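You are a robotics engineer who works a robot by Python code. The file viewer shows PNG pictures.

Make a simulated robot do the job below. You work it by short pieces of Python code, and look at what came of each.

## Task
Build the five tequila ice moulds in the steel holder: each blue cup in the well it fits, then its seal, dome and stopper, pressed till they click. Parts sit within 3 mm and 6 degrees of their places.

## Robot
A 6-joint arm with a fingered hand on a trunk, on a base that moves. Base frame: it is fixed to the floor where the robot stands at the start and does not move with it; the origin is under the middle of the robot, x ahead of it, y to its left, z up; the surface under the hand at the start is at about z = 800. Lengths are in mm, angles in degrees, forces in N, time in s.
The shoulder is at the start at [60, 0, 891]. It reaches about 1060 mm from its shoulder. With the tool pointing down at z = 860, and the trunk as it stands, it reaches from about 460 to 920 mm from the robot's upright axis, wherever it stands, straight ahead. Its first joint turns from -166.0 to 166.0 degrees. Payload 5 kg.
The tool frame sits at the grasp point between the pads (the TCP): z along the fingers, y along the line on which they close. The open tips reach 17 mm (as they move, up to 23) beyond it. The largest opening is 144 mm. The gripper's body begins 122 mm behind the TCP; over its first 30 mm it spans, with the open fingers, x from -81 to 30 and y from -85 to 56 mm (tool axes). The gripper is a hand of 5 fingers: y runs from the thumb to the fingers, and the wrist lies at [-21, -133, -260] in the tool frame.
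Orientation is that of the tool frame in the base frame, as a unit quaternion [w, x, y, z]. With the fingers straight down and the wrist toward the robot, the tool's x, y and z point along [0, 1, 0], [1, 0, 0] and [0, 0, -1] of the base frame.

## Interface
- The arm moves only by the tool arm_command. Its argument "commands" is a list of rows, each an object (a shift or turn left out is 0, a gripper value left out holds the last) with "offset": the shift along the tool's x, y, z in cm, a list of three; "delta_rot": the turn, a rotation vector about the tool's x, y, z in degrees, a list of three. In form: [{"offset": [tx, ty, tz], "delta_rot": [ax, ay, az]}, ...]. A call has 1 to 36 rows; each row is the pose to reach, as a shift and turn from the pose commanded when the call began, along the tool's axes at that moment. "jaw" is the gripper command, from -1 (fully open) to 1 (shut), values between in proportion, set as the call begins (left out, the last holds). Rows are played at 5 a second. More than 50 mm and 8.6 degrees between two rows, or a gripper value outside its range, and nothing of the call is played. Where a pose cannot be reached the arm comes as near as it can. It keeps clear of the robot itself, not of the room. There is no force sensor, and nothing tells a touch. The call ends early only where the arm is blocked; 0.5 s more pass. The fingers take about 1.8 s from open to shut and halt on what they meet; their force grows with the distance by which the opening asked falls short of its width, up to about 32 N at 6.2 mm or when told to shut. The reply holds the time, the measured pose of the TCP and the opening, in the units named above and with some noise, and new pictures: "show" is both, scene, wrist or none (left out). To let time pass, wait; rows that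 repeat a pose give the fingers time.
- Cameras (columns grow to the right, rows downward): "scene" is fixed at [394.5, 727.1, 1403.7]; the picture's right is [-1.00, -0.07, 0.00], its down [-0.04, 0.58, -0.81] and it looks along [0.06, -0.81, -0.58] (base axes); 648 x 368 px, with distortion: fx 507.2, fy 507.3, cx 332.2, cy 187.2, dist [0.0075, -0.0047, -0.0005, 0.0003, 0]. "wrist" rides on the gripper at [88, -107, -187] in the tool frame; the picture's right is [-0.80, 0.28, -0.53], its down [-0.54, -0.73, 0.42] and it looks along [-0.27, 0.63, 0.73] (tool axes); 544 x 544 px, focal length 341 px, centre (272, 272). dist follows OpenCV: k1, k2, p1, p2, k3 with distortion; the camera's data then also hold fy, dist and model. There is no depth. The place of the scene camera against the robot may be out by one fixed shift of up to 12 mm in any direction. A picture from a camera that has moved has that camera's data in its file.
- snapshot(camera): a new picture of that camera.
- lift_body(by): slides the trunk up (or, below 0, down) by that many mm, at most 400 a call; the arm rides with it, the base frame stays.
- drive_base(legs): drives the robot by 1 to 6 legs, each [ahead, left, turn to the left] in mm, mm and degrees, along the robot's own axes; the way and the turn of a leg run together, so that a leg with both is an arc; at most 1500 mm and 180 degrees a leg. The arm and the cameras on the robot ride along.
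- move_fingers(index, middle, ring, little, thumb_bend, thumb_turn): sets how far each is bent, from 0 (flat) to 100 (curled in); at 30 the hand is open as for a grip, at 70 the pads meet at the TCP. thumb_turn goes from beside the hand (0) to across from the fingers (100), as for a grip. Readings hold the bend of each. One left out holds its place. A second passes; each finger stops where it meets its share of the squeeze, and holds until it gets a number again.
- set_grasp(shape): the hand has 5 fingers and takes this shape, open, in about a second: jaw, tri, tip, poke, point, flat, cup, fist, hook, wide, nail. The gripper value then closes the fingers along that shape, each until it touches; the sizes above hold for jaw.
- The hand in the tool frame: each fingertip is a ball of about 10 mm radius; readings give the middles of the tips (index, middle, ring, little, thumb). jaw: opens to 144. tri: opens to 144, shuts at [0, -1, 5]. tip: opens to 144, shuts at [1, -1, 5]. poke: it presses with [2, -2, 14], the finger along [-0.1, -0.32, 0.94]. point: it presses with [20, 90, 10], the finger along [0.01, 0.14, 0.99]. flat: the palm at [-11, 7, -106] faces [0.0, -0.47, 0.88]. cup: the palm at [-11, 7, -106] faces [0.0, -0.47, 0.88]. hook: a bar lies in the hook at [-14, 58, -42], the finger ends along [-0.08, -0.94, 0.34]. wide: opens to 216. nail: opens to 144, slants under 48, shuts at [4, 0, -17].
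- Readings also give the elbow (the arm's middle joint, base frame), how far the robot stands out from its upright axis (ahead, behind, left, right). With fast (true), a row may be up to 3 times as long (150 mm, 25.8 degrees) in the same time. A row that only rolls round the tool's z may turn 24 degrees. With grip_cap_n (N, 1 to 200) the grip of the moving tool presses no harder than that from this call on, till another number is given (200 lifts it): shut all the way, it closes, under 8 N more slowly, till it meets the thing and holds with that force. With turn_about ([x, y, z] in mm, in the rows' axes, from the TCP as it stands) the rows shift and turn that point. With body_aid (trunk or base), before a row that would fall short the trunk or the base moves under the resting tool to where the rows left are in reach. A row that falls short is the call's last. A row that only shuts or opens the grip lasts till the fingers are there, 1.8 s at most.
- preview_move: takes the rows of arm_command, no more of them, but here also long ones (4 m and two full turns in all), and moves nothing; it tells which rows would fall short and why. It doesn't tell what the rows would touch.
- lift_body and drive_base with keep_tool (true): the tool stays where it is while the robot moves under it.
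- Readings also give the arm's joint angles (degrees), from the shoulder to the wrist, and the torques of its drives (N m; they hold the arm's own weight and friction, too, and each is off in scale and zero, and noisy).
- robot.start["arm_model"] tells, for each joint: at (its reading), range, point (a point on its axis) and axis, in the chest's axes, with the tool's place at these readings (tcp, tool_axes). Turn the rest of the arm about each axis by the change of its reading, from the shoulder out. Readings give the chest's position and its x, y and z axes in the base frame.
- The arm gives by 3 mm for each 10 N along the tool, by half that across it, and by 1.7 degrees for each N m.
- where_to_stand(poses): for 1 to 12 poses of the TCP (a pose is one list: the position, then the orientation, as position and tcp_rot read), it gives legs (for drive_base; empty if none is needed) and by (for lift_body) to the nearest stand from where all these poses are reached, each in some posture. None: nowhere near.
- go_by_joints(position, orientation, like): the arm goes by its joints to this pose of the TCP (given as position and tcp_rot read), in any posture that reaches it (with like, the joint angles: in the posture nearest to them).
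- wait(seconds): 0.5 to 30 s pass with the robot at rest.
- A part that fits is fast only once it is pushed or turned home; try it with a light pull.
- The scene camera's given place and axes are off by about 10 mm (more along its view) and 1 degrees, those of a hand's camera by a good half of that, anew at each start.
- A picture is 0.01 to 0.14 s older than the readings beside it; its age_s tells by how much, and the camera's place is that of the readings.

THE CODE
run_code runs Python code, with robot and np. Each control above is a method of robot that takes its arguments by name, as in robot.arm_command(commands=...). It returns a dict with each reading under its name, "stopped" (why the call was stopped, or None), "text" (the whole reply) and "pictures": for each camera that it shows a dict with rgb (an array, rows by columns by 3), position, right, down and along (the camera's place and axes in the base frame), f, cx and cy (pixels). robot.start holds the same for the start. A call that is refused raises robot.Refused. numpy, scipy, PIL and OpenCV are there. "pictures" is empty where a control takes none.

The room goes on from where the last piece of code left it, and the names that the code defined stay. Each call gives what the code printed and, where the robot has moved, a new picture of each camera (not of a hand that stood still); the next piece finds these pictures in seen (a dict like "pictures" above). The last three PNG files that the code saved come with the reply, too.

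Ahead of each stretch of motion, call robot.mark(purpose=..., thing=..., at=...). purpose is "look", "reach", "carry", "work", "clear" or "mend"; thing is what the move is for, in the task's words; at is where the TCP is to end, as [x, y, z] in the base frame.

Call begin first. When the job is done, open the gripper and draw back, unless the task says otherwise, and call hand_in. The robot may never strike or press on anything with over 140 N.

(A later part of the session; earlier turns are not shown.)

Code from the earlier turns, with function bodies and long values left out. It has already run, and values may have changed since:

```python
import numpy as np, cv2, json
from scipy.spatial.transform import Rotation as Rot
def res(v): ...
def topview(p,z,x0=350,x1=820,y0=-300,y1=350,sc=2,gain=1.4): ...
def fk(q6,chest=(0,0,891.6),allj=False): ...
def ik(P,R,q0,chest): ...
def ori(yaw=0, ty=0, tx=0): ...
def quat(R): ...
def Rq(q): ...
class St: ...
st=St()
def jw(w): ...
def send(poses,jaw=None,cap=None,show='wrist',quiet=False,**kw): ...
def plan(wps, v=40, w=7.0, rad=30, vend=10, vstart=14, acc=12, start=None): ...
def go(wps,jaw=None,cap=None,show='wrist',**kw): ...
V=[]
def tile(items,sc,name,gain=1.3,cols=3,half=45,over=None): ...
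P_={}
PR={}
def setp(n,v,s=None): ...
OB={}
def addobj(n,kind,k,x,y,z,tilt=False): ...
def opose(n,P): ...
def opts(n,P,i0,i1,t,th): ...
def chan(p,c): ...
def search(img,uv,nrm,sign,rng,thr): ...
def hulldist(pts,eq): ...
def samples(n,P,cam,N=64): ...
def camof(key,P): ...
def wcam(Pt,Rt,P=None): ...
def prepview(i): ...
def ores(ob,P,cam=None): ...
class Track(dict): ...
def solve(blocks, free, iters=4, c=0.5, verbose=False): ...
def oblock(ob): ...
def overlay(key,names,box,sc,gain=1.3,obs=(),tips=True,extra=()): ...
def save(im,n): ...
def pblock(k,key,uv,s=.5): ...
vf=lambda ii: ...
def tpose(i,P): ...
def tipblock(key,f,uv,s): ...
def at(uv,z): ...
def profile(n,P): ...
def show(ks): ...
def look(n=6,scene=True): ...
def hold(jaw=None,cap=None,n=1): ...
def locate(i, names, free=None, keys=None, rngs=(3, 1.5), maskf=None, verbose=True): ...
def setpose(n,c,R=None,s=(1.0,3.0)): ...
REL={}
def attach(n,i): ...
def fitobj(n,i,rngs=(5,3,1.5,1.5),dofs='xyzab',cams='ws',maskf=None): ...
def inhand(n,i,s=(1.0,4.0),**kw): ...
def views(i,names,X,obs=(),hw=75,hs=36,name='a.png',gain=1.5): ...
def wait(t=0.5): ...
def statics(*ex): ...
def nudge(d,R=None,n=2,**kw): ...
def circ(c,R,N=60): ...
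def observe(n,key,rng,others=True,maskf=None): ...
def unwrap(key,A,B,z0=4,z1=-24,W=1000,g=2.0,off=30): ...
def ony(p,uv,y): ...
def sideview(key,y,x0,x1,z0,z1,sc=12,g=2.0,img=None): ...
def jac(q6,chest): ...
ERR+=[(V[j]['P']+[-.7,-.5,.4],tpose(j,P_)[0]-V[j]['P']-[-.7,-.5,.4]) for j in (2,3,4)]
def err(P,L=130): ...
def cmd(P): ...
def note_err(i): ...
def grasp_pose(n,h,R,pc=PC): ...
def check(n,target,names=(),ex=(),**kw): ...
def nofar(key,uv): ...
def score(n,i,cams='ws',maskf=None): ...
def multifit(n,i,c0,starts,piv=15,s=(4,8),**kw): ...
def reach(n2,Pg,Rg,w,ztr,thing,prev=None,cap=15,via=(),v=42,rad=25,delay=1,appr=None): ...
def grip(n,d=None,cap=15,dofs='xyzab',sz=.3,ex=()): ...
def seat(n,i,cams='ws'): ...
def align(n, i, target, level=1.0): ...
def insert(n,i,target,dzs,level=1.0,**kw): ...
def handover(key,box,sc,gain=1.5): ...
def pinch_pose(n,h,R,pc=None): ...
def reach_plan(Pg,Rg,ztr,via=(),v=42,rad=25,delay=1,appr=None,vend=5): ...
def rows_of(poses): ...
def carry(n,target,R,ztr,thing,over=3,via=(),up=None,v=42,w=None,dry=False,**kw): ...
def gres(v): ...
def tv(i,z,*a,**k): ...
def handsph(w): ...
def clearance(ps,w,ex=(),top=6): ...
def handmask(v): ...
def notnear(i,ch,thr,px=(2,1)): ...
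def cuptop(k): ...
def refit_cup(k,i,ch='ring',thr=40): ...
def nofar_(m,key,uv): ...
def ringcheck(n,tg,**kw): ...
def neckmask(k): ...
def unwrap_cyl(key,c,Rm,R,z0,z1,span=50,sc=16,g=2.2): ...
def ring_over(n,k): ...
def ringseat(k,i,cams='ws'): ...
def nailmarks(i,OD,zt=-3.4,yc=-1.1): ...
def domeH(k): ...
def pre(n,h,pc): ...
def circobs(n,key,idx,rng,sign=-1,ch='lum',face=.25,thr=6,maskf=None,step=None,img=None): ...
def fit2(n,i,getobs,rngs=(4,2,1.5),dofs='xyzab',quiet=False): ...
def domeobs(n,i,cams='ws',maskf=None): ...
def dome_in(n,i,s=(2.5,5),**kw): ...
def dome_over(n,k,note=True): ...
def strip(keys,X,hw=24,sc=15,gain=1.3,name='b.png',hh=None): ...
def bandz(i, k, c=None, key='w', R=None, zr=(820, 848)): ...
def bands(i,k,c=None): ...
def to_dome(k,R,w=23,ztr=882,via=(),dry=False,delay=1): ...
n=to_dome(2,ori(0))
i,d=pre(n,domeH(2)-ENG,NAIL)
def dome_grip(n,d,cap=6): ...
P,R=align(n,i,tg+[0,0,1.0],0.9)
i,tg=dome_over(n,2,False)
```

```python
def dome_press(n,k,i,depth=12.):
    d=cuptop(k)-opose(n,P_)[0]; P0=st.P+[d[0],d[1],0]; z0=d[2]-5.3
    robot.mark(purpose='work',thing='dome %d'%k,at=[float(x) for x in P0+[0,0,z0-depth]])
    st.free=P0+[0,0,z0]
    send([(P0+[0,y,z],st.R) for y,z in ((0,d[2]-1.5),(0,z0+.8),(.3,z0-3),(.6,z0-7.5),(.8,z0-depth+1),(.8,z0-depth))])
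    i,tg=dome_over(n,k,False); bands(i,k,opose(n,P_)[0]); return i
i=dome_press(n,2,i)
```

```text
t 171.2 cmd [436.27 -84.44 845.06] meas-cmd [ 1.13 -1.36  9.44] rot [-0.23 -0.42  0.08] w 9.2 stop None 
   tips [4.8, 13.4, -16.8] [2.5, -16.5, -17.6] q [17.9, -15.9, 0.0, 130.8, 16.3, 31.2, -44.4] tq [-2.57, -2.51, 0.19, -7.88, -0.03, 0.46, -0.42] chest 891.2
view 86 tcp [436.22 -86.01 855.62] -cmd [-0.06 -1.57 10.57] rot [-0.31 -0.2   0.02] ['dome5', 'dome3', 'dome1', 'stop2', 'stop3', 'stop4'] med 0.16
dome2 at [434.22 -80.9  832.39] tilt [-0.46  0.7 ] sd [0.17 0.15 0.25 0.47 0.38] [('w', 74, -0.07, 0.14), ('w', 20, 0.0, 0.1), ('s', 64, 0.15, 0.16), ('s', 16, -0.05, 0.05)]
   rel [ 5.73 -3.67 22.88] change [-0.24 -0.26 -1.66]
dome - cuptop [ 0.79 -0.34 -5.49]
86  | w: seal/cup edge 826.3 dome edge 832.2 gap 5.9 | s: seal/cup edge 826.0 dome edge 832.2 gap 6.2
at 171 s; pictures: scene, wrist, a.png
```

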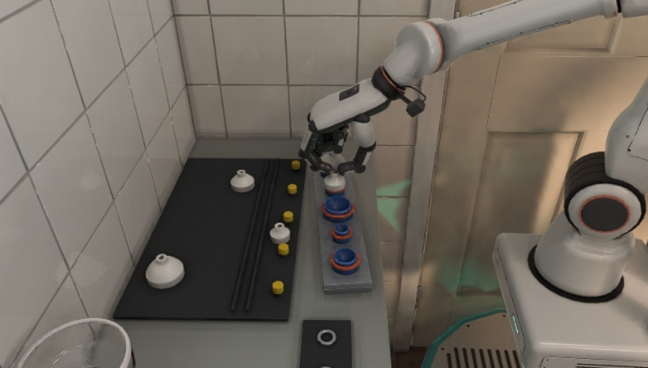

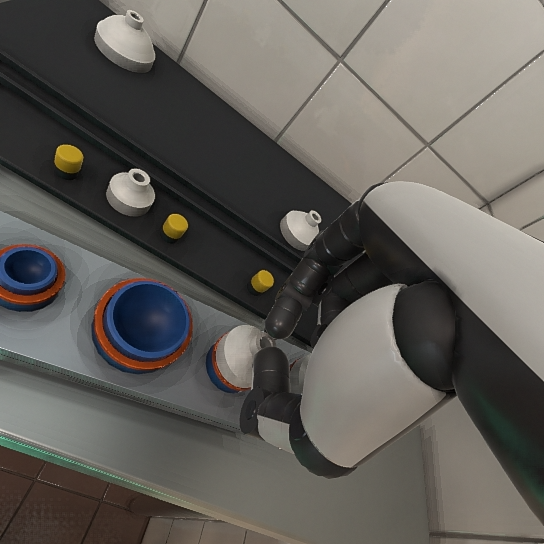

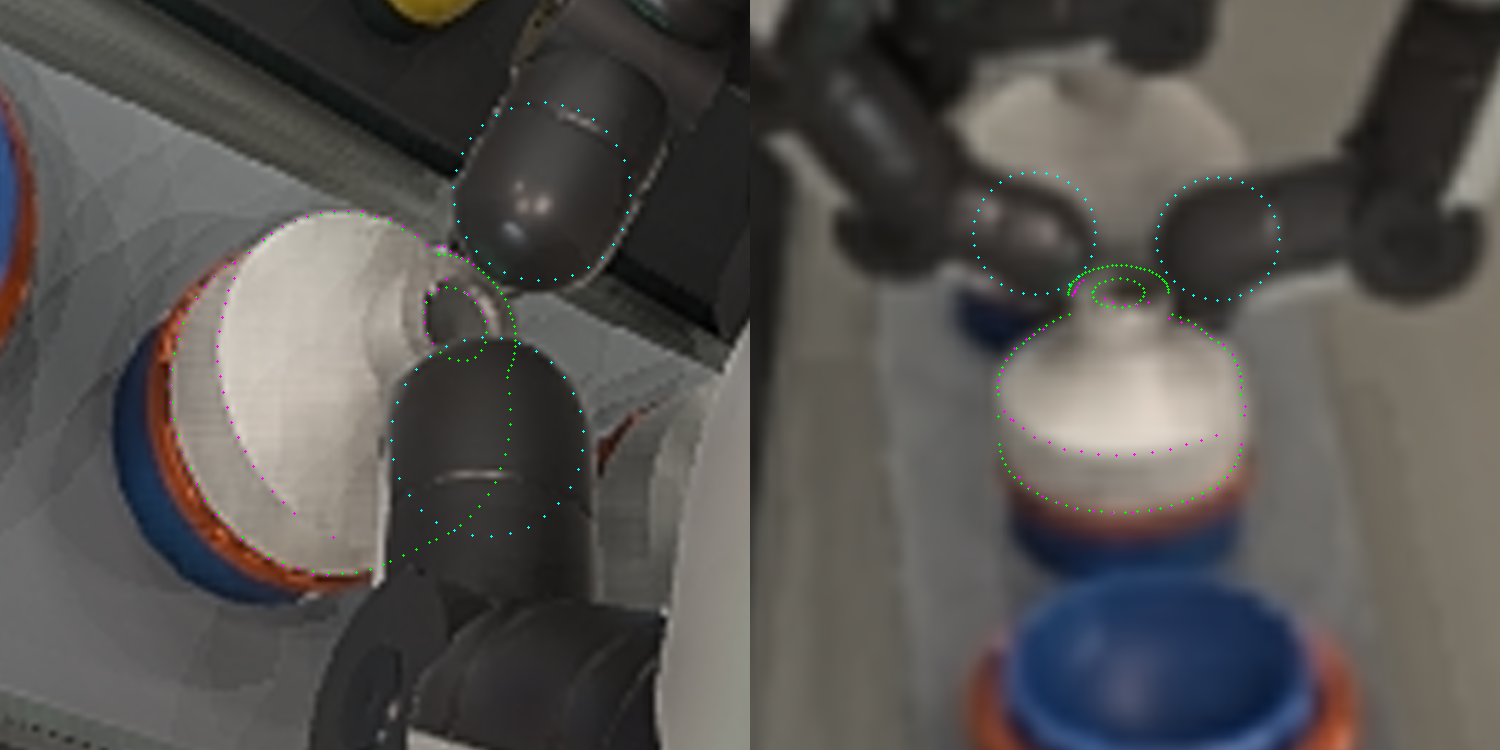

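```python
def dome_pull(n,k,up=4.):
    P1=st.free+[0,0,up]; robot.mark(purpose='work',thing='dome %d'%k,at=[float(x) for x in P1])
    send([((st.P+st.free)/2,st.R),(st.free+[0,0,.5],st.R),(P1,st.R)])
    i,tg=dome_over(n,k,False); bands(i,k,opose(n,P_)[0]); return i
i=dome_pull(n,2)
```

```text
t 172.3 cmd [436.27 -85.24 861.06] meas-cmd [ 0.13 -0.76  0.54] rot [-0.15 -0.01  0.08] w 6.2 stop None 
   tips [5.2, 11.4, -15.0] [3.1, -15.7, -18.3] q [17.9, -16.2, 0.0, 130.0, 14.4, 32.9, -43.4] tq [-2.36, -10.95, 0.54, -18.99, 0.67, -1.24, -0.33] chest 890.6
view 87 tcp [435.73 -85.92 861.2 ] -cmd [-0.54 -0.68  0.15] rot [-0.33  0.32  0.09] ['dome5', 'dome3', 'dome1', 'stop2', 'stop3', 'stop4'] med 0.15
dome2 at [433.59 -80.83 836.15] tilt [-1.13  1.57] sd [0.17 0.15 0.24 0.48 0.41] [('w', 72, -0.07, 0.15), ('w', 19, 0.08, 0.12), ('s', 64, 0.09, 0.21), ('s', 17, -0.11, 0.11)]
   rel [ 5.77 -3.71 24.72] change [ 0.04 -0.04  1.83]
dome - cuptop [ 0.16 -0.27 -1.72]
87  | w: seal/cup edge 829.9 dome edge 835.9 gap 6.0 | s: seal/cup edge 829.4 dome edge 835.1 gap 5.7
at 172 s; pictures: scene, wrist, a.png
```

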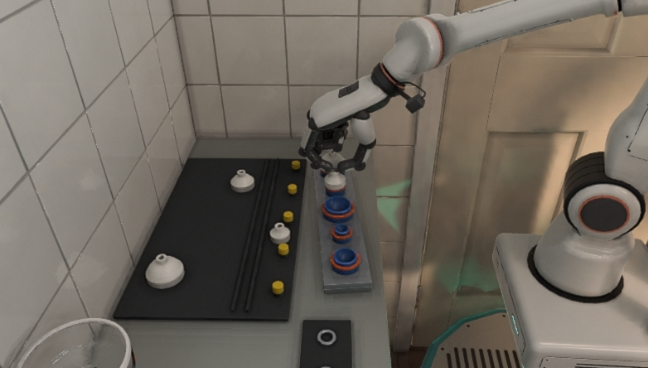

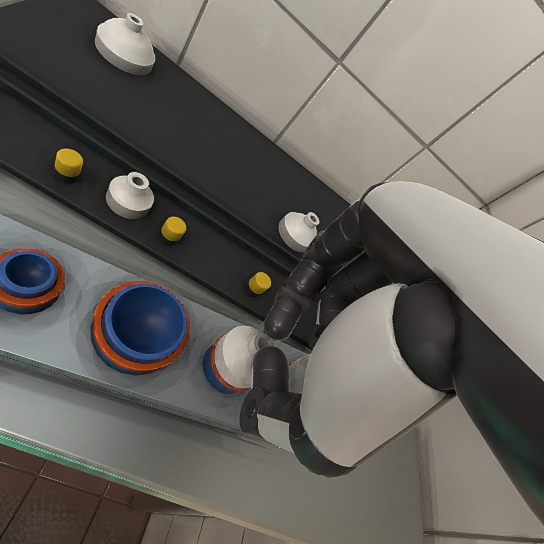

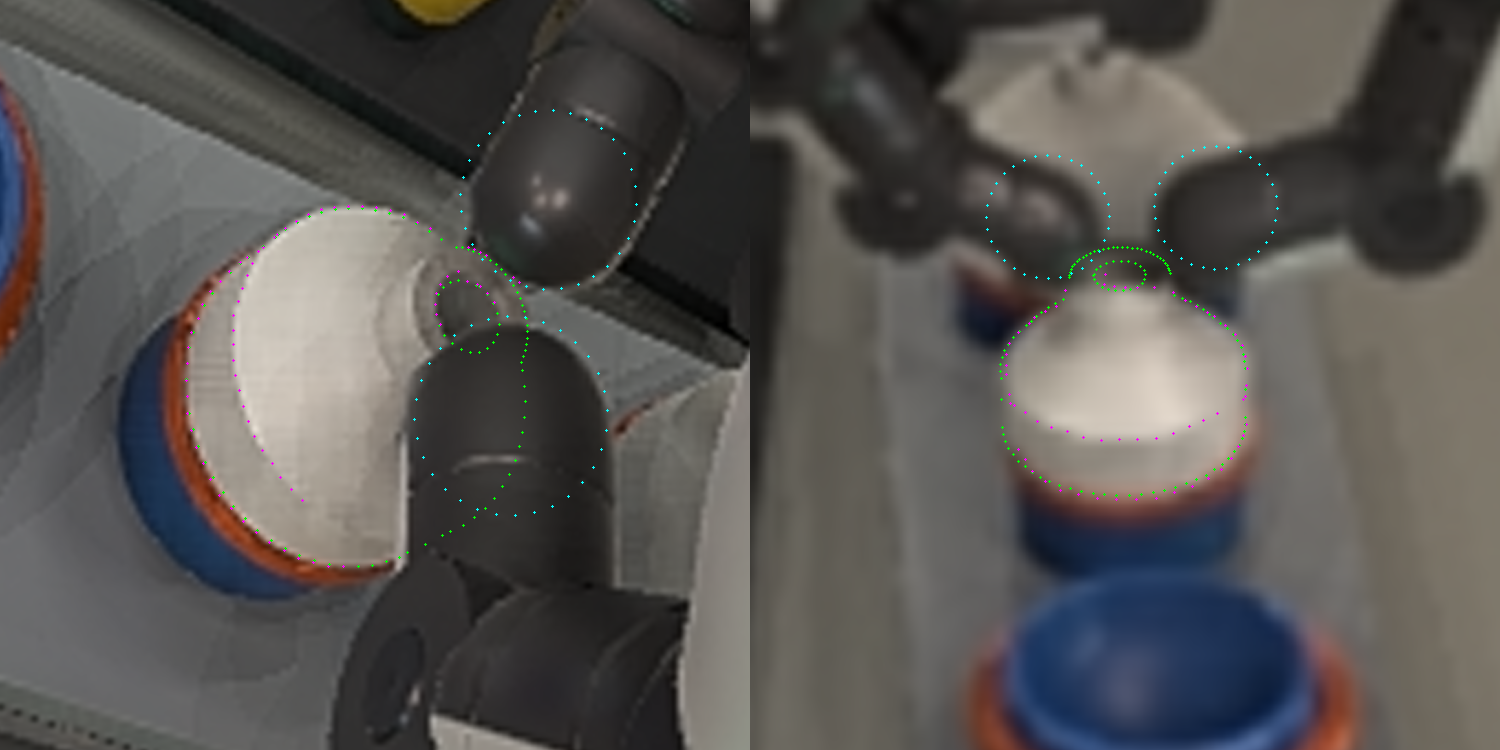

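```python
def set_down(n,k,pre_=1.6):
    P=st.free+[0,0,-pre_]; robot.mark(purpose='work',thing=n[:-1].replace('stop','stopper')+' %d'%k,at=[float(x) for x in P])
    send([((st.P+P)/2,st.R),(P,st.R)]); i=look(8); locate(i,statics(n)); return i
i=set_down(n,2); dome_in(n,i); print('dome - cuptop',opose(n,P_)[0]-cuptop(2)); OB[n]['placed']=True
for m in ('dome4','dome2'): OB[m]['hide']=True
NAIL=np.array([4.0,-2.6,-3.4]); ENG=5.8
ps=to_dome(5,ori(-60),ztr=880,via=[(np.array([640,113,880.]),ori(-55))],dry=True); print(np.array([p for p,_ in ps]).round(0))
print(robot.preview_move(commands=rows_of(ps))['text'][:300])
q=np.delete(np.array(st.last['joint angles']),2)
for P,R in ps: q,e=ik(P,R,q,np.array(st.last['chest position'])); print(q.round(0),round(e,2))
```

```text
t 173.2 cmd [436.27 -85.24 855.46] meas-cmd [-1.27  0.24  1.24] rot [-0.15 -0.01  0.16] w 6.4 stop None 
   tips [5.3, 12.9, -14.7] [3.1, -15.7, -18.3] q [17.9, -16.1, 0.0, 130.4, 15.1, 32.2, -43.7] tq [-1.96, -10.33, -0.01, -17.24, 0.68, -0.99, -0.32] chest 890.7
view 88 tcp [435.7  -85.84 857.89] -cmd [-0.57 -0.6   2.43] rot [-0.35  0.25  0.08] ['dome5', 'dome3', 'dome1', 'stop2', 'stop3', 'stop4'] med 0.15
dome2 at [433.55 -80.75 833.02] tilt [-1.42  1.62] sd [0.17 0.16 0.25 0.5  0.44] [('w', 69, -0.09, 0.17), ('w', 19, 0.0, 0.1), ('s', 58, 0.08, 0.14), ('s', 16, -0.0, 0.1)]
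   rel [ 5.78 -3.74 24.52] change [ 0.01 -0.03 -0.19]
dome - cuptop [ 0.12 -0.18 -4.86]
16 {'dome5': (1.8, 12, 9), 'wall': (9.6, 12, 15), 'dome2': (21.6, 0, 9), 'cup2': (44.3, 0, 9), 'cup5': (47.2, 1, 9), 'ring2': (49.3, 0, 9)}
[[436. -85. 855.]
 [436. -85. 863.]
 [439. -83. 878.]
 [458. -64. 880.]
 [482. -40. 880.]
 [507. -16. 880.]
 [532.   8. 880.]
 [557.  32. 880.]
 [582.  56. 880.]
 [606.  80. 880.]
 [631. 104. 880.]
 [660. 127. 880.]
 [688. 147. 876.]
 [694. 151. 855.]
 [694. 151. 839.]
 [694. 151. 834.]]
every row is in reach
fingertips at the last pose, as now bent (base frame): [[704.0, 142.0, 849.0], [681.0, 149.0, 910.0], [659.0, 140.0, 921.0], [643.0, 134.0, 929.0], [688.0, 166.0, 852.0]]
[ 18. -16. 131.  15.  32. -43.] 0.0
[ 18. -16. 130.  14.  33. -43.] 0.0
[ 17. -17. 128.  11.  35. -40.] 0.0
[ 11. -15. 126.  -3.  33. -18.] 0.0
[  4. -12. 123. -21.  34.   8.] 0.0
[ -2.  -7. 118. -35.  39.  28.] 0.0
[ -7.  -2. 113. -45.  46.  41.] 0.0
[-11.   4. 106. -51.  54.  50.] 0.0
[-15.  11.  98. -55.  62.  56.] 0.0
[-17.  18.  89. -59.  72.  59.] 0.0
[-19.  25.  78. -61.  82.  60.] 0.0
[-21.  34.  65. -64.  90.  59.] 0.0
[-22.  43.  51. -67.  98.  56.] 0.0
[-22.  44.  51. -67.  97.  58.] 0.0
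[-22.  44.  53. -66.  94.  60.] 0.0
[-22.  44.  54. -66.  94.  61.] 0.0
at 173 s; pictures: scene, wrist
```

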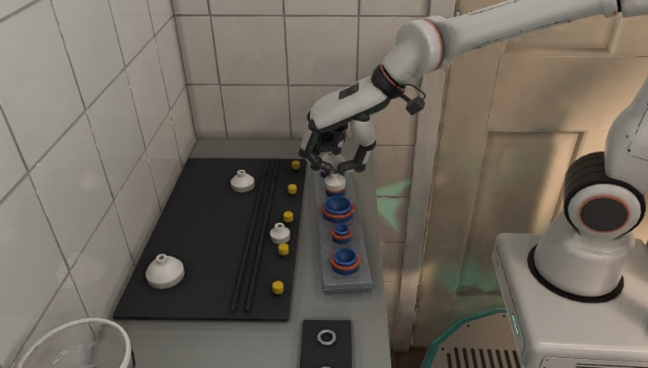

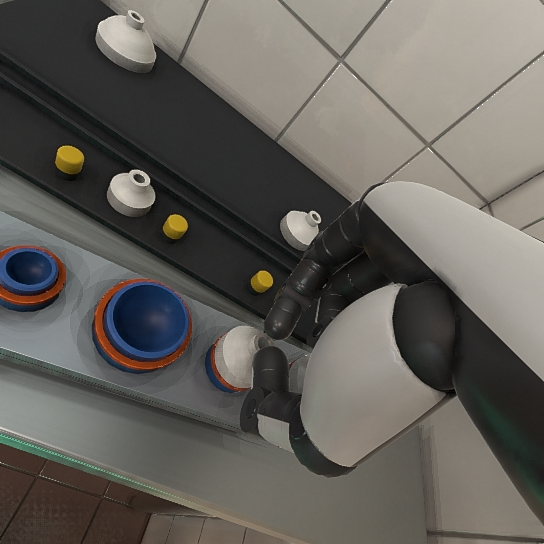

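```python
n=to_dome(5,ori(-58.5),ztr=880,via=[(np.array([640,113,880.]),ori(-53))])
i,d=pre(n,domeH(5)-ENG,NAIL)
```

```text
16 {'dome5': (1.8, 12, 9), 'wall': (11.6, 12, 6), 'dome2': (21.5, 0, 9), 'cup2': (44.3, 0, 9), 'cup5': (47.2, 1, 9), 'ring2': (49.3, 0, 9)}
t 178.5 cmd [693.78 151.4  833.9 ] meas-cmd [-1.08 -0.8   1.6 ] rot [-0.22 -0.06  0.3 ] w 23.5 stop None 
   tips [2.6, 22.8, -15.2] [3.6, -23.3, -17.9] q [-21.8, 42.8, 0.0, 56.5, -64.7, 91.4, 60.5] tq [-2.04, -33.49, 0.38, -17.68, -2.43, -0.6, -0.26] chest 891.2
view 89 tcp [693.78 150.8  834.45] -cmd [-0.01 -0.6   0.55] rot [-0.19 -0.1   0.27] ['dome1', 'stop2', 'stop3'] med 0.15
dome5 at [696.12 154.02 804.26] tilt [-0.24 -0.05] sd [0.1  0.16 0.18 0.21 0.23] [('w', 85, 0.28), ('s', 58, 0.4)]
shift wanted [ 0.32 -1.11 -0.46] tool [-0.31  1.11  0.46]
at 178 s; pictures: scene, wrist, a.png
```

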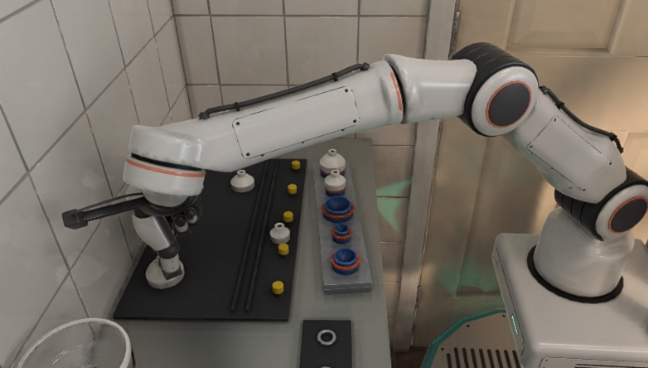

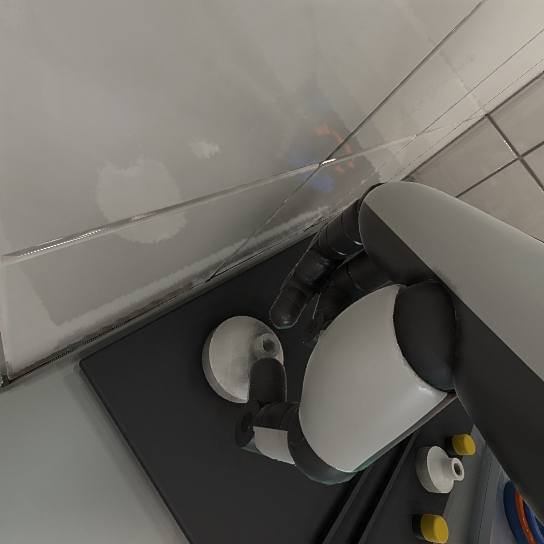

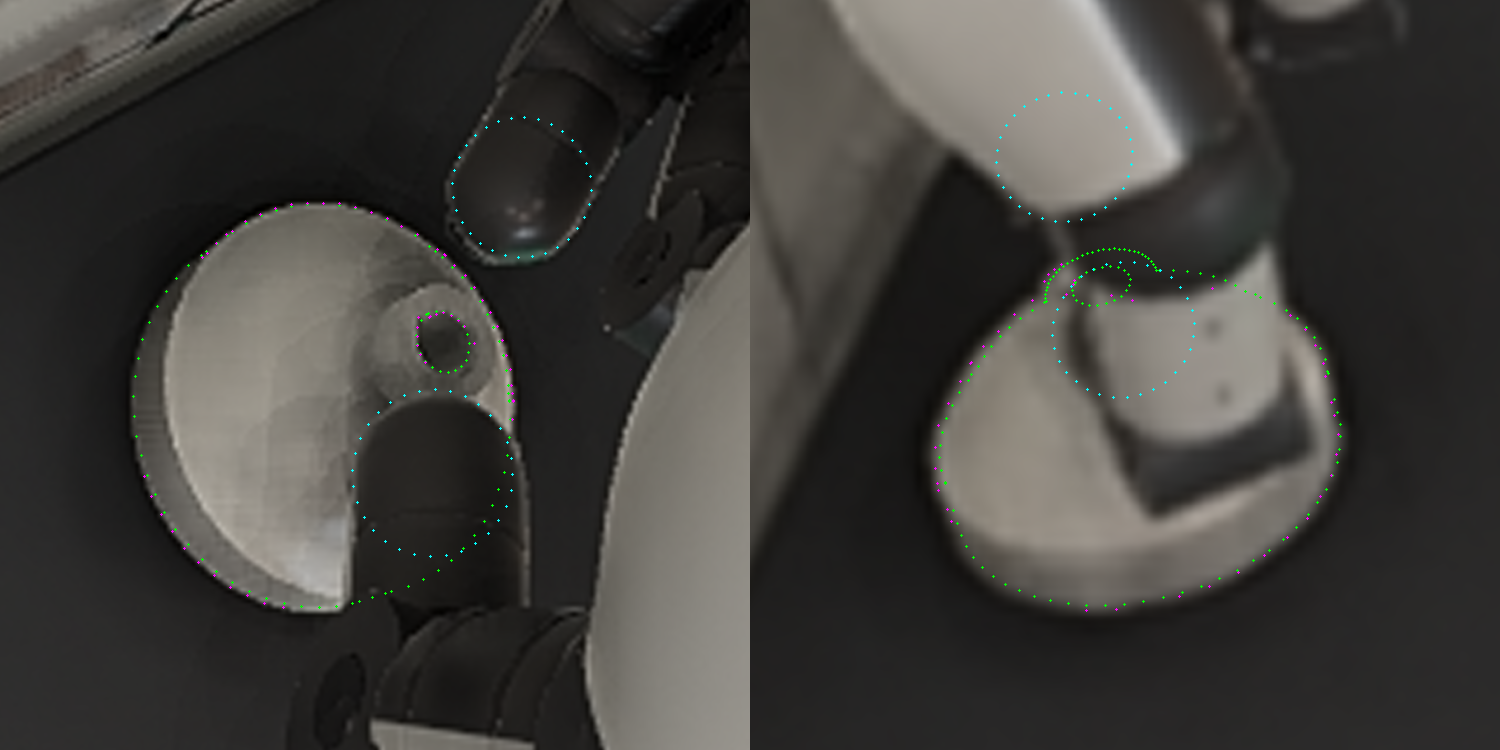

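```python
setpose(n,np.array([696.08,155.15,805.44]),None,(.1,.1)); ERR.pop()
for rng in (3,1.5,1.5):
    ob=[o for o in [observe(m,(i,'w'),rng) for m in statics()]+[circobs(n,(i,'w'),1,rng,thr=5)] if o]
    solve([oblock(o) for o in ob],vf([i]),2,c=.5)
print([(o[0],len(o[2]),round(float(np.median(abs(ores(o,P_)))),2)) for o in ob]); note_err(i)
Pt,Rt=tpose(i,P_); d=opose(n,P_)[0]+[0,0,domeH(5)-ENG]-Rt@NAIL-Pt; print(Pt,Pt-st.P,'shift wanted',d,'tool',Rt.T@d)
```

```text
[('dome5', 85, 0.19), ('dome1', 122, 0.19), ('stop2', 52, 0.11), ('stop3', 65, 0.11), ('dome5', 30, 0.1)]
[693.92 150.9  834.17] [ 0.13 -0.5   0.27] shift wanted [ 0.13 -0.08  1.01] tool [ 0.07  0.14 -1.01]
at 178 s; pictures: none, as the robot has not moved
```

```python
hold(jaw=1,cap=6)
i0=i; i=look(10)
# the arm did not move: take over the view's correction
Pt,Rt=tpose(i0,P_); dP=Pt-V[i]['Pm']; dr=np.degrees(Rot.from_matrix(Rt@V[i]['Rm'].T).as_rotvec())
for j in range(3): P_['v%d_%d'%(i,j)]=dP[j]; P_['v%d_%d'%(i,j+3)]=dr[j]
c,R=opose(n,P_); setpose(n,c,None,(2,1.)); PR[n+'.z']=(805.44,.15); ob=fit2(n,i,domeobs(n,i,cams='w')); attach(n,i); print('rel',REL[n][0],'spout top in tool z',REL[n][0][2]-domeH(n[-1]))
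views(i,[n],opose(n,P_)[0]+[0,0,20],ob,hw=70,hs=32,gain=1.3)
ps=carry(n,cuptop(5),ori(-8),882,'dome 5',over=6.5,rad=22,v=34,dry=True); print(np.array([p for p,_ in ps]).round(0))
```

```text
t 179.6 cmd [693.78 151.4  833.9 ] meas-cmd [-0.88 -0.9   1.4 ] rot [-0.25  0.05  0.3 ] w 10.8 stop None 
   tips [4.7, 14.7, -15.7] [3.7, -17.9, -18.7] q [-21.8, 42.9, 0.0, 56.4, -64.8, 91.5, 60.4] tq [-1.31, -34.31, 0.73, -17.22, -2.55, -0.68, -0.18] chest 891.1
dome5 at [696.67 154.76 805.47] tilt [-0.4  -0.04] sd [0.13 0.16 0.15 0.38 0.44] [('w', 53, -0.08, 0.12), ('w', 31, 0.0, 0.01)]
rel [ 4.42 -1.9  28.68] spout top in tool z -10.239203135893149
14 {'wall': (11.6, 0, 6), 'cup5': (38.2, 13, 9), 'dome2': (42.7, 13, 21), 'ring5': (43.4, 13, 9), 'dome1': (56.8, 7, 9), 'cup2': (58.5, 13, 0)}
[[694. 151. 842.]
 [694. 151. 862.]
 [683. 145. 881.]
 [655. 127. 883.]
 [626. 109. 883.]
 [598.  91. 884.]
 [569.  73. 885.]
 [540.  55. 885.]
 [512.  38. 886.]
 [483.  20. 886.]
 [454.   2. 887.]
 [431. -13. 887.]
 [426. -16. 877.]
 [426. -16. 873.]]
at 180 s; pictures: scene, wrist, a.png
```

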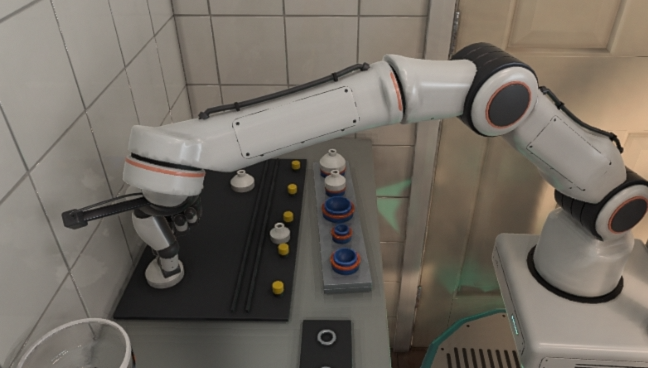

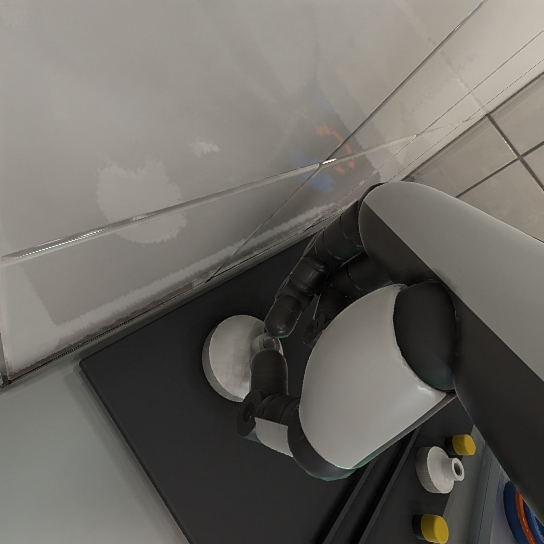

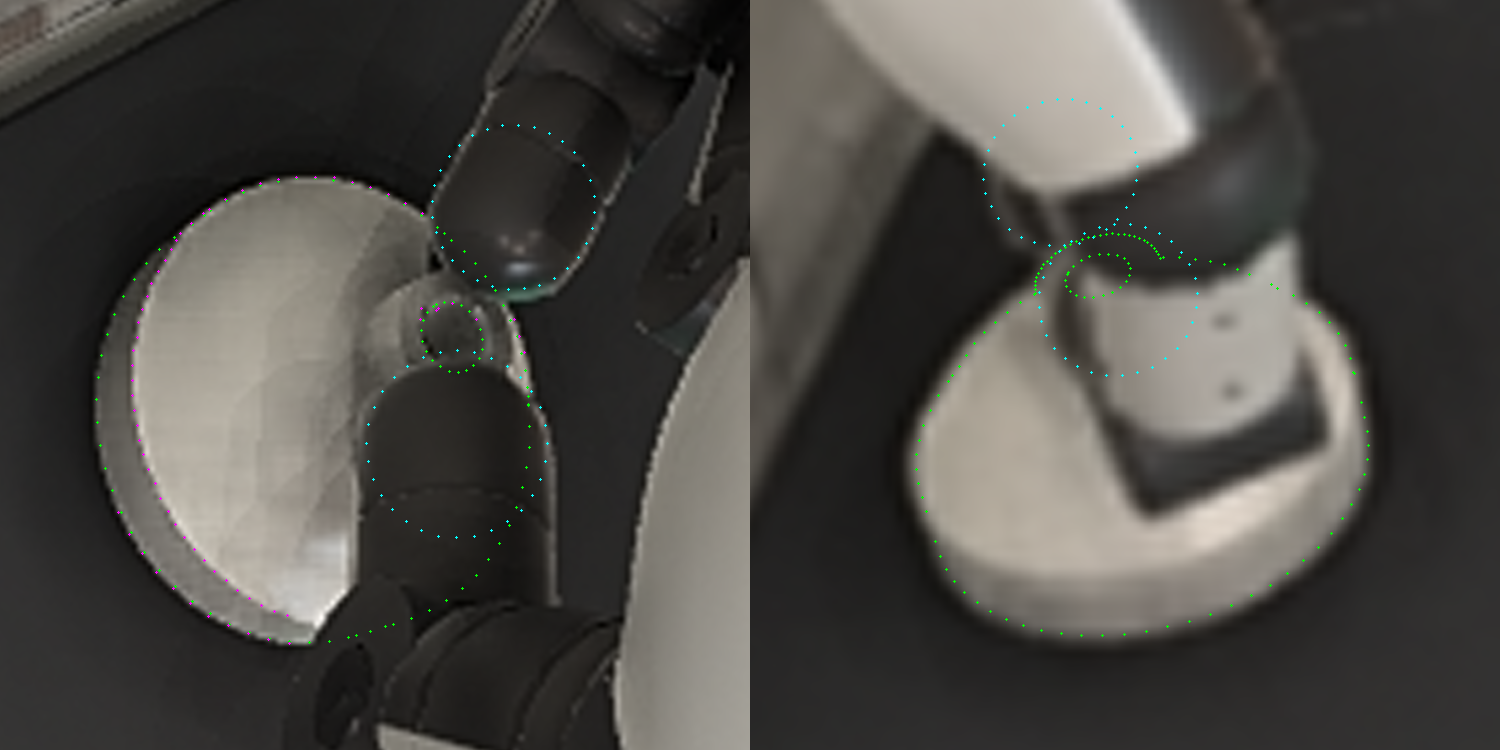

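```python
def predict(n):
    H=domeH(n[-1]); r=REL[n][0].copy()
    tilt=Rot.from_euler('x',3.3,degrees=True).as_matrix()
    top=np.array([r[0]+1.0,r[1]-.2,-5.8]); REL[n]=(top+tilt@np.array([0,0,H]),tilt@REL[n][1]); print('pred',REL[n][0])
predict(n)
carry(n,cuptop(5),ori(-8,0,-3.3),885,'dome 5',over=3.5,rad=22,v=34)
i,tg=dome_over(n,5)
```

```text
pred [ 5.42 -4.34 33.06]
15 {'wall': (11.6, 1, 6), 'cup5': (38.8, 14, 9), 'ring5': (44.0, 14, 9), 'dome2': (45.2, 14, 21), 'dome1': (58.2, 8, 9), 'cup2': (59.5, 14, 0)}
t 183.7 cmd [426.77 -16.79 874.08] meas-cmd [-0.87 -1.11  0.42] rot [-0.    0.13 -0.03] w 7.2 stop None 
   tips [4.6, 11.8, -15.5] [3.0, -17.0, -18.3] q [3.4, -21.2, 0.0, 131.8, -14.8, 34.0, 0.2] tq [-2.56, -10.58, 0.56, -18.96, -0.29, -1.79, -0.24] chest 891.0
view 91 tcp [426.01 -17.63 874.03] -cmd [-0.76 -0.84 -0.05] rot [ 0.04  0.05 -0.07] ['dome3', 'dome1', 'stop1', 'stop2', 'stop3', 'stop4'] med 0.08
dome5 at [425.24 -12.99 841.12] tilt [-0.23 -1.12] sd [0.15 0.14 0.26 0.37 0.26] [('w', 73, 0.0, 0.15), ('w', 29, 0.1, 0.1), ('s', 60, -0.02, 0.17), ('s', 23, 0.1, 0.2)]
   rel [ 4.46 -3.28 32.78] change [-0.96  1.07 -0.28]
dome - cuptop [ 1.47 -1.08  3.24]
at 184 s; pictures: scene, wrist, a.png
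```

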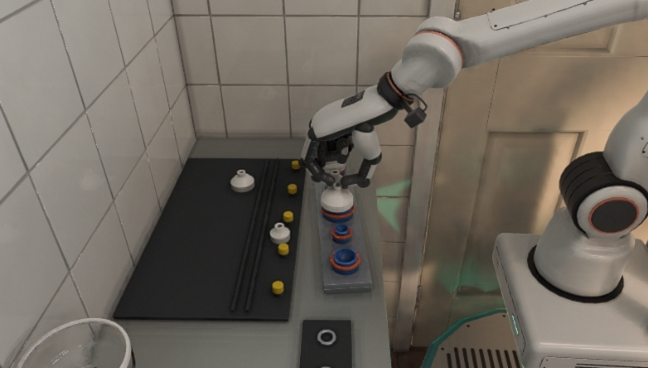

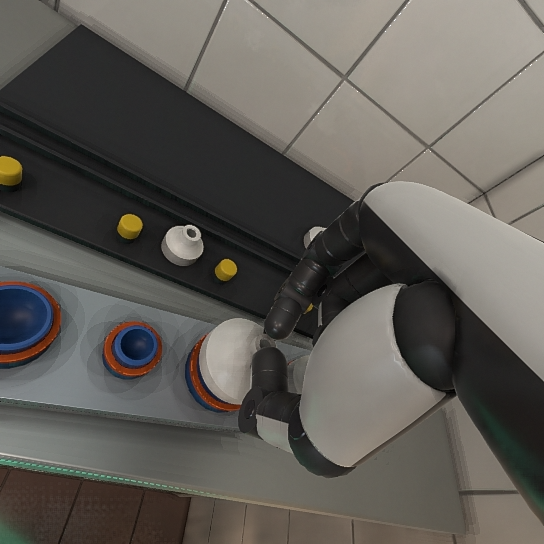

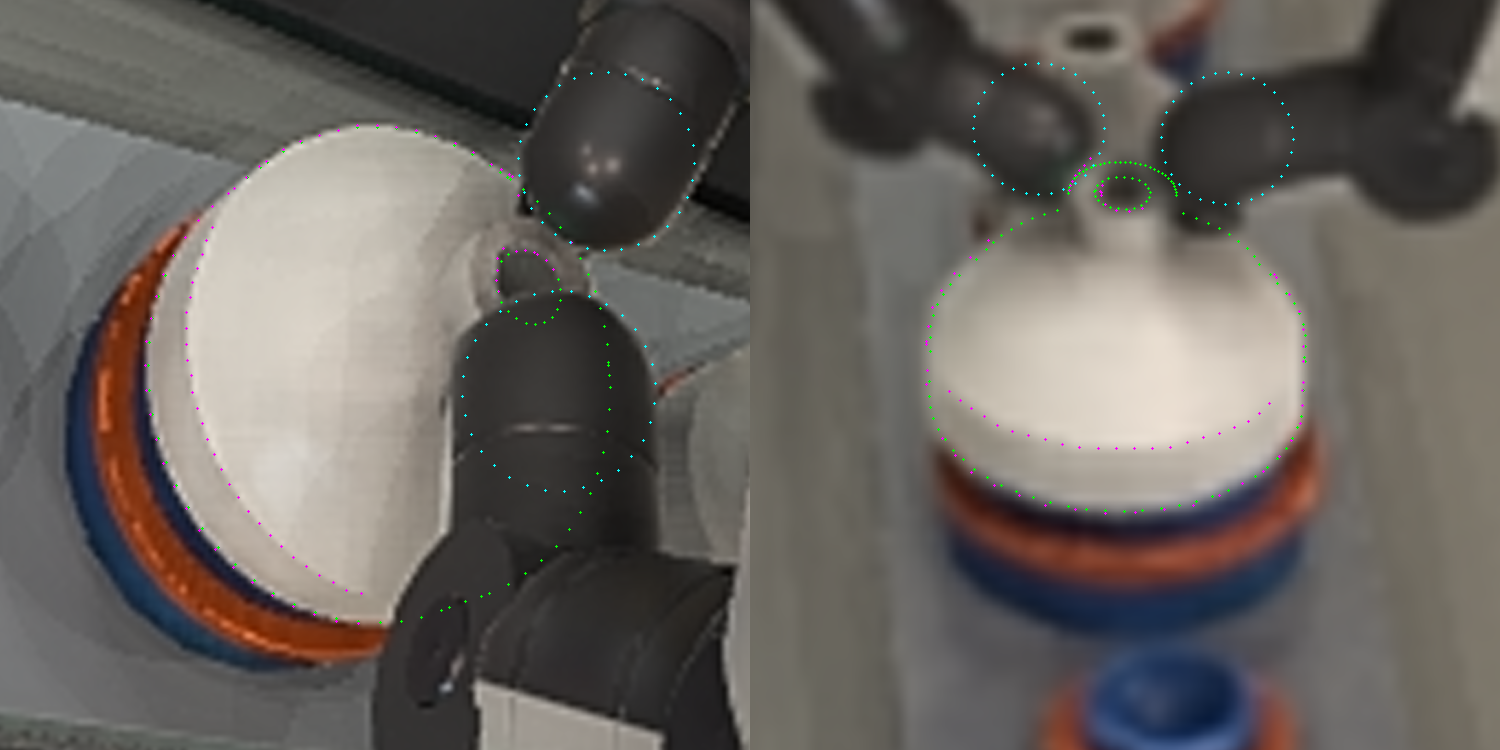

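```python
robot.mark(purpose='carry',thing='dome 5',at=[float(x) for x in st.P+tg-opose(n,P_)[0]-[0,0,3]])
insert(n,i,tg,(2.0,0.3,-3),level=0)
i,tg=dome_over(n,5,False)
```

```text
t 184.6 cmd [425.3  -15.71 867.84] meas-cmd [-0.8  -0.79 -0.34] rot [-0.01  0.13  0.05] w 7.2 stop None 
   tips [4.6, 11.8, -15.5] [3.0, -17.0, -18.3] q [3.1, -21.2, 0.0, 132.8, -15.1, 33.0, 1.2] tq [-2.74, -9.22, 0.67, -19.27, -0.21, -1.8, -0.14] chest 891.0
view 92 tcp [424.25 -16.11 867.5 ] -cmd [-1.05 -0.4  -0.34] rot [ 0.01  0.13 -0.07] ['dome3', 'dome1', 'stop1', 'stop2', 'stop3'] med 0.09
dome5 at [423.54 -12.38 834.49] tilt [-1.96 -1.09] sd [0.15 0.13 0.26 0.38 0.28] [('w', 74, -0.04, 0.1), ('w', 30, 0.1, 0.1), ('s', 51, 0.08, 0.12), ('s', 24, -0.0, 0.1)]
   rel [ 3.6  -3.05 32.89] change [-0.87  0.23  0.1 ]
dome - cuptop [-0.23 -0.47 -3.39]
at 185 s; pictures: scene, wrist, a.png
```

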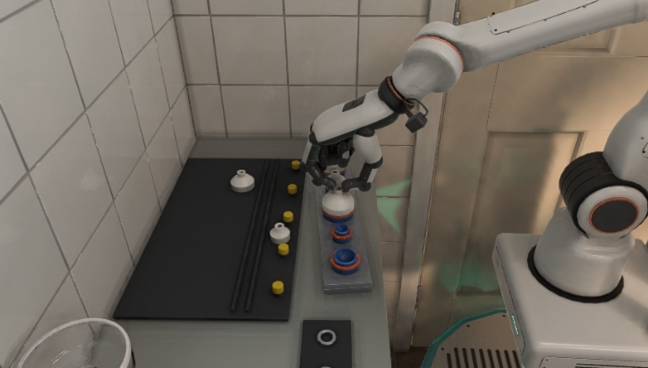

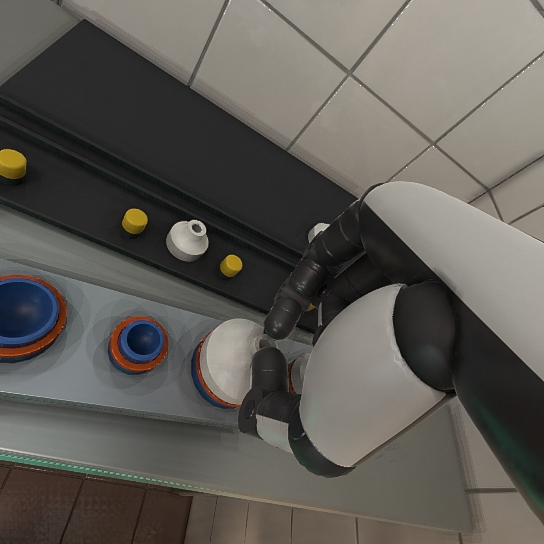

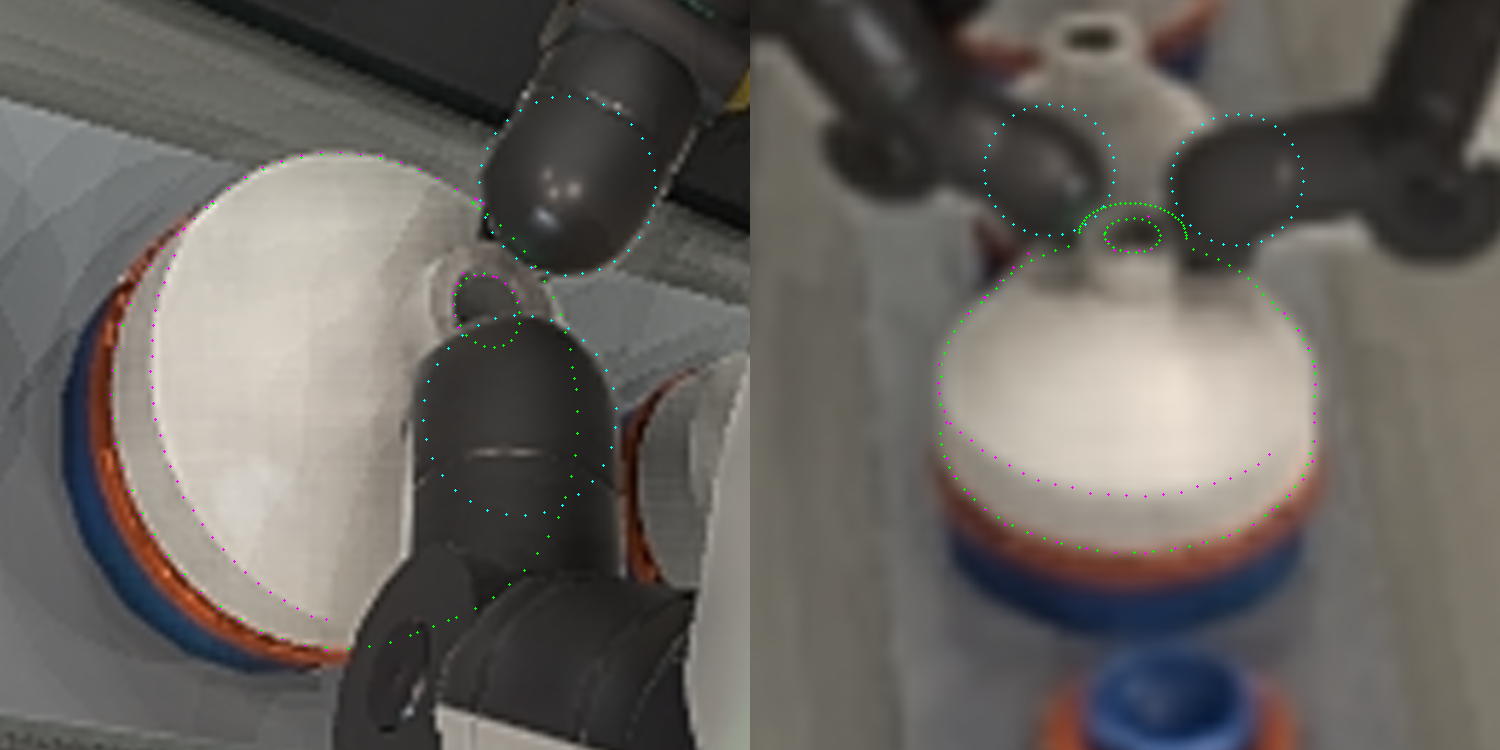

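```python
def dome_press(n,k,i,depth=12.):
    c,R=opose(n,P_); top=c+R@np.array([0,0,domeH(k)]); d=cuptop(k)-top; P0=st.P+[d[0],d[1],0]; z0=cuptop(k)[2]-5.3-c[2]
    robot.mark(purpose='work',thing='dome %d'%k,at=[float(x) for x in P0+[0,0,z0-depth]])
    st.free=P0+[0,0,z0]
    send([(P0+[-y*.7,y,z],st.R) for y,z in ((0,z0+.3),(.3,z0-3.5),(.6,z0-7.5),(.8,z0-depth+1),(.8,z0-depth))])
    i,tg=dome_over(n,k,False); bands(i,k,opose(n,P_)[0]); return i
i=dome_press(n,5,i)
```

```text
t 185.8 cmd [425.71 -15.77 853.93] meas-cmd [ 0.59 -0.13  8.87] rot [-0.04 -0.35  0.05] w 10.4 stop None 
   tips [4.9, 12.5, -16.5] [2.2, -16.5, -19.4] q [3.4, -20.8, 0.0, 133.3, -14.5, 31.3, 1.5] tq [-1.49, -1.05, 0.43, -9.56, -0.04, -0.31, -0.45] chest 891.6
view 93 tcp [425.71 -17.16 863.75] -cmd [-0.   -1.39  9.82] rot [ 0.02 -0.47 -0.07] ['dome3', 'dome1', 'stop1', 'stop2', 'stop3'] med 0.11
dome5 at [423.93 -12.39 832.56] tilt [-0.58  0.27] sd [0.15 0.14 0.26 0.37 0.27] [('w', 75, -0.04, 0.11), ('w', 28, 0.0, 0.1), ('s', 48, -0.01, 0.09), ('s', 24, -0.0, 0.1)]
   rel [ 4.42 -4.47 30.97] change [ 0.82 -1.42 -1.91]
dome - cuptop [ 0.16 -0.48 -5.32]
93  | w: seal/cup edge 825.5 dome edge 832.0 gap 6.5 | s: seal/cup edge 826.3 dome edge 832.4 gap 6.1
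at 186 s; pictures: scene, wrist, a.png
```

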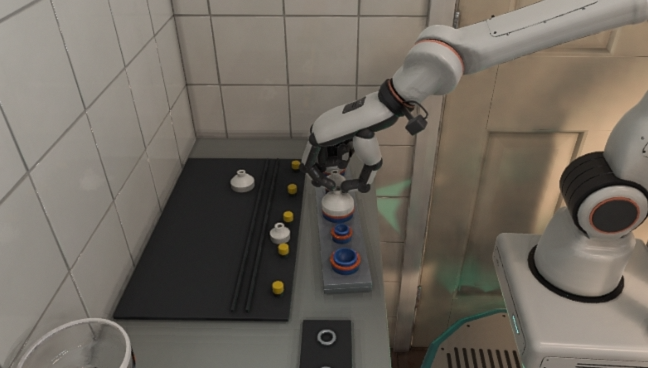

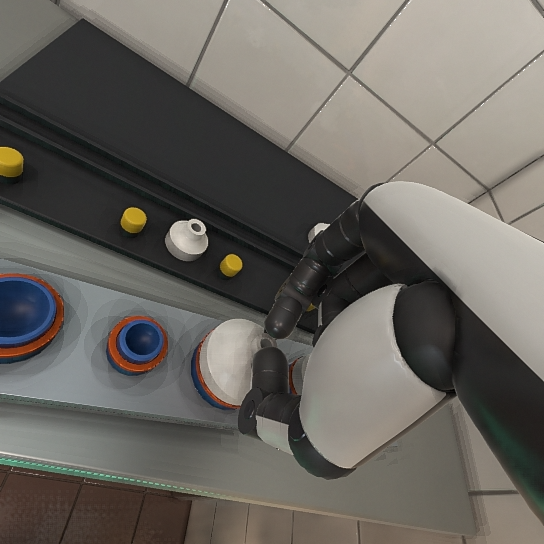

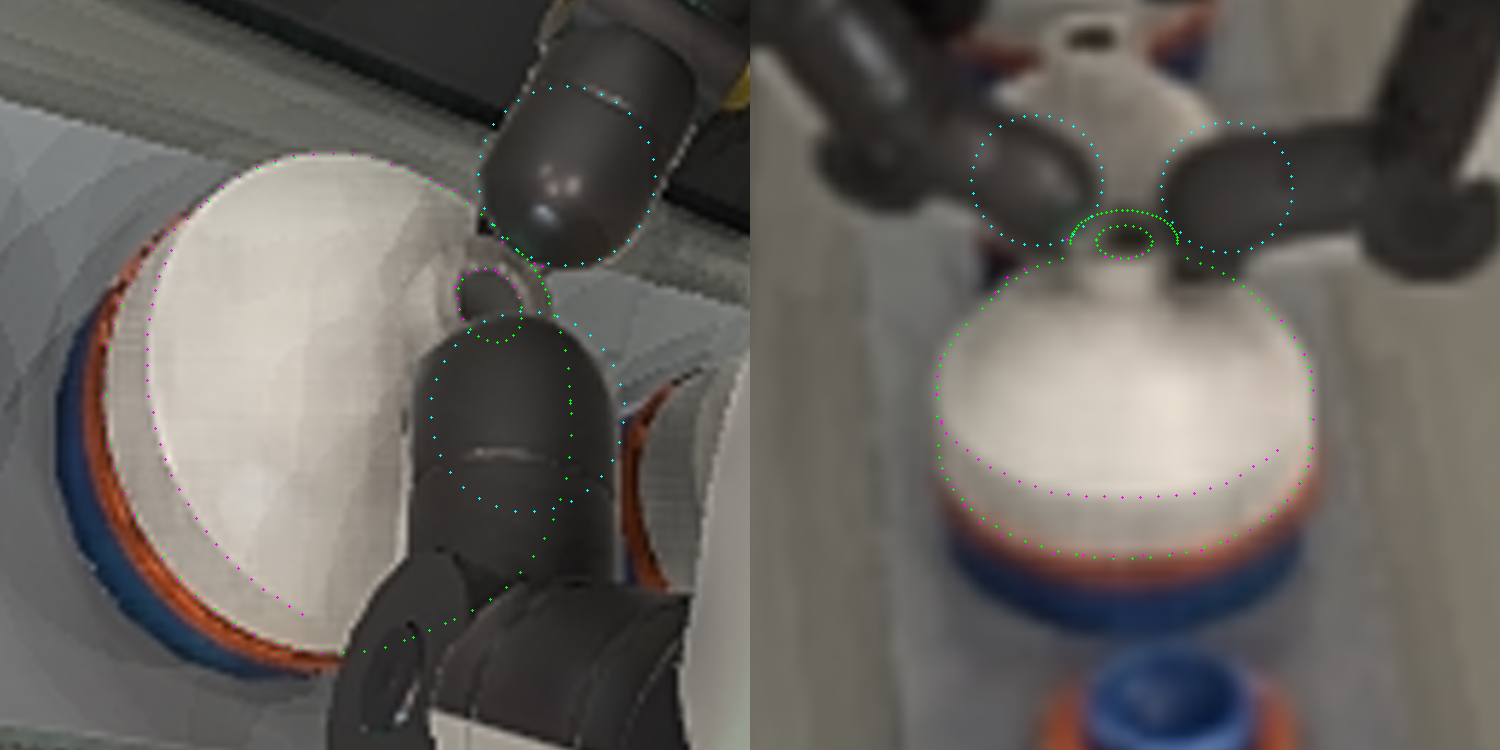

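```python
i=dome_pull(n,5)
```

```text
t 186.7 cmd [426.27 -16.57 869.93] meas-cmd [ 0.13 -1.13  0.97] rot [-0.09  0.06 -0.12] w 6.8 stop None 
   tips [4.4, 12.8, -15.4] [5.0, -17.4, -17.8] q [3.3, -21.2, 0.0, 132.4, -14.9, 33.3, 0.7] tq [-2.31, -9.33, 0.69, -19.66, -0.17, -1.72, -0.14] chest 889.8
view 94 tcp [425.07 -17.17 869.81] -cmd [-1.2  -0.6  -0.12] rot [-0.01  0.08 -0.09] ['dome3', 'dome1', 'stop1', 'stop2', 'stop3'] med 0.09
dome5 at [423.21 -11.83 836.46] tilt [-0.53  2.01] sd [0.16 0.14 0.28 0.4  0.32] [('w', 71, -0.08, 0.18), ('w', 26, 0.1, 0.1), ('s', 45, 0.07, 0.1), ('s', 26, -0.14, 0.14)]
   rel [ 5.03 -4.47 33.15] change [0.61 0.   2.18]
dome - cuptop [-0.56  0.08 -1.42]
94  | w: seal/cup edge 829.5 dome edge 836.4 gap 6.9 | s: seal/cup edge 830.1 dome edge 835.9 gap 5.8
at 187 s; pictures: scene, wrist, a.png
```

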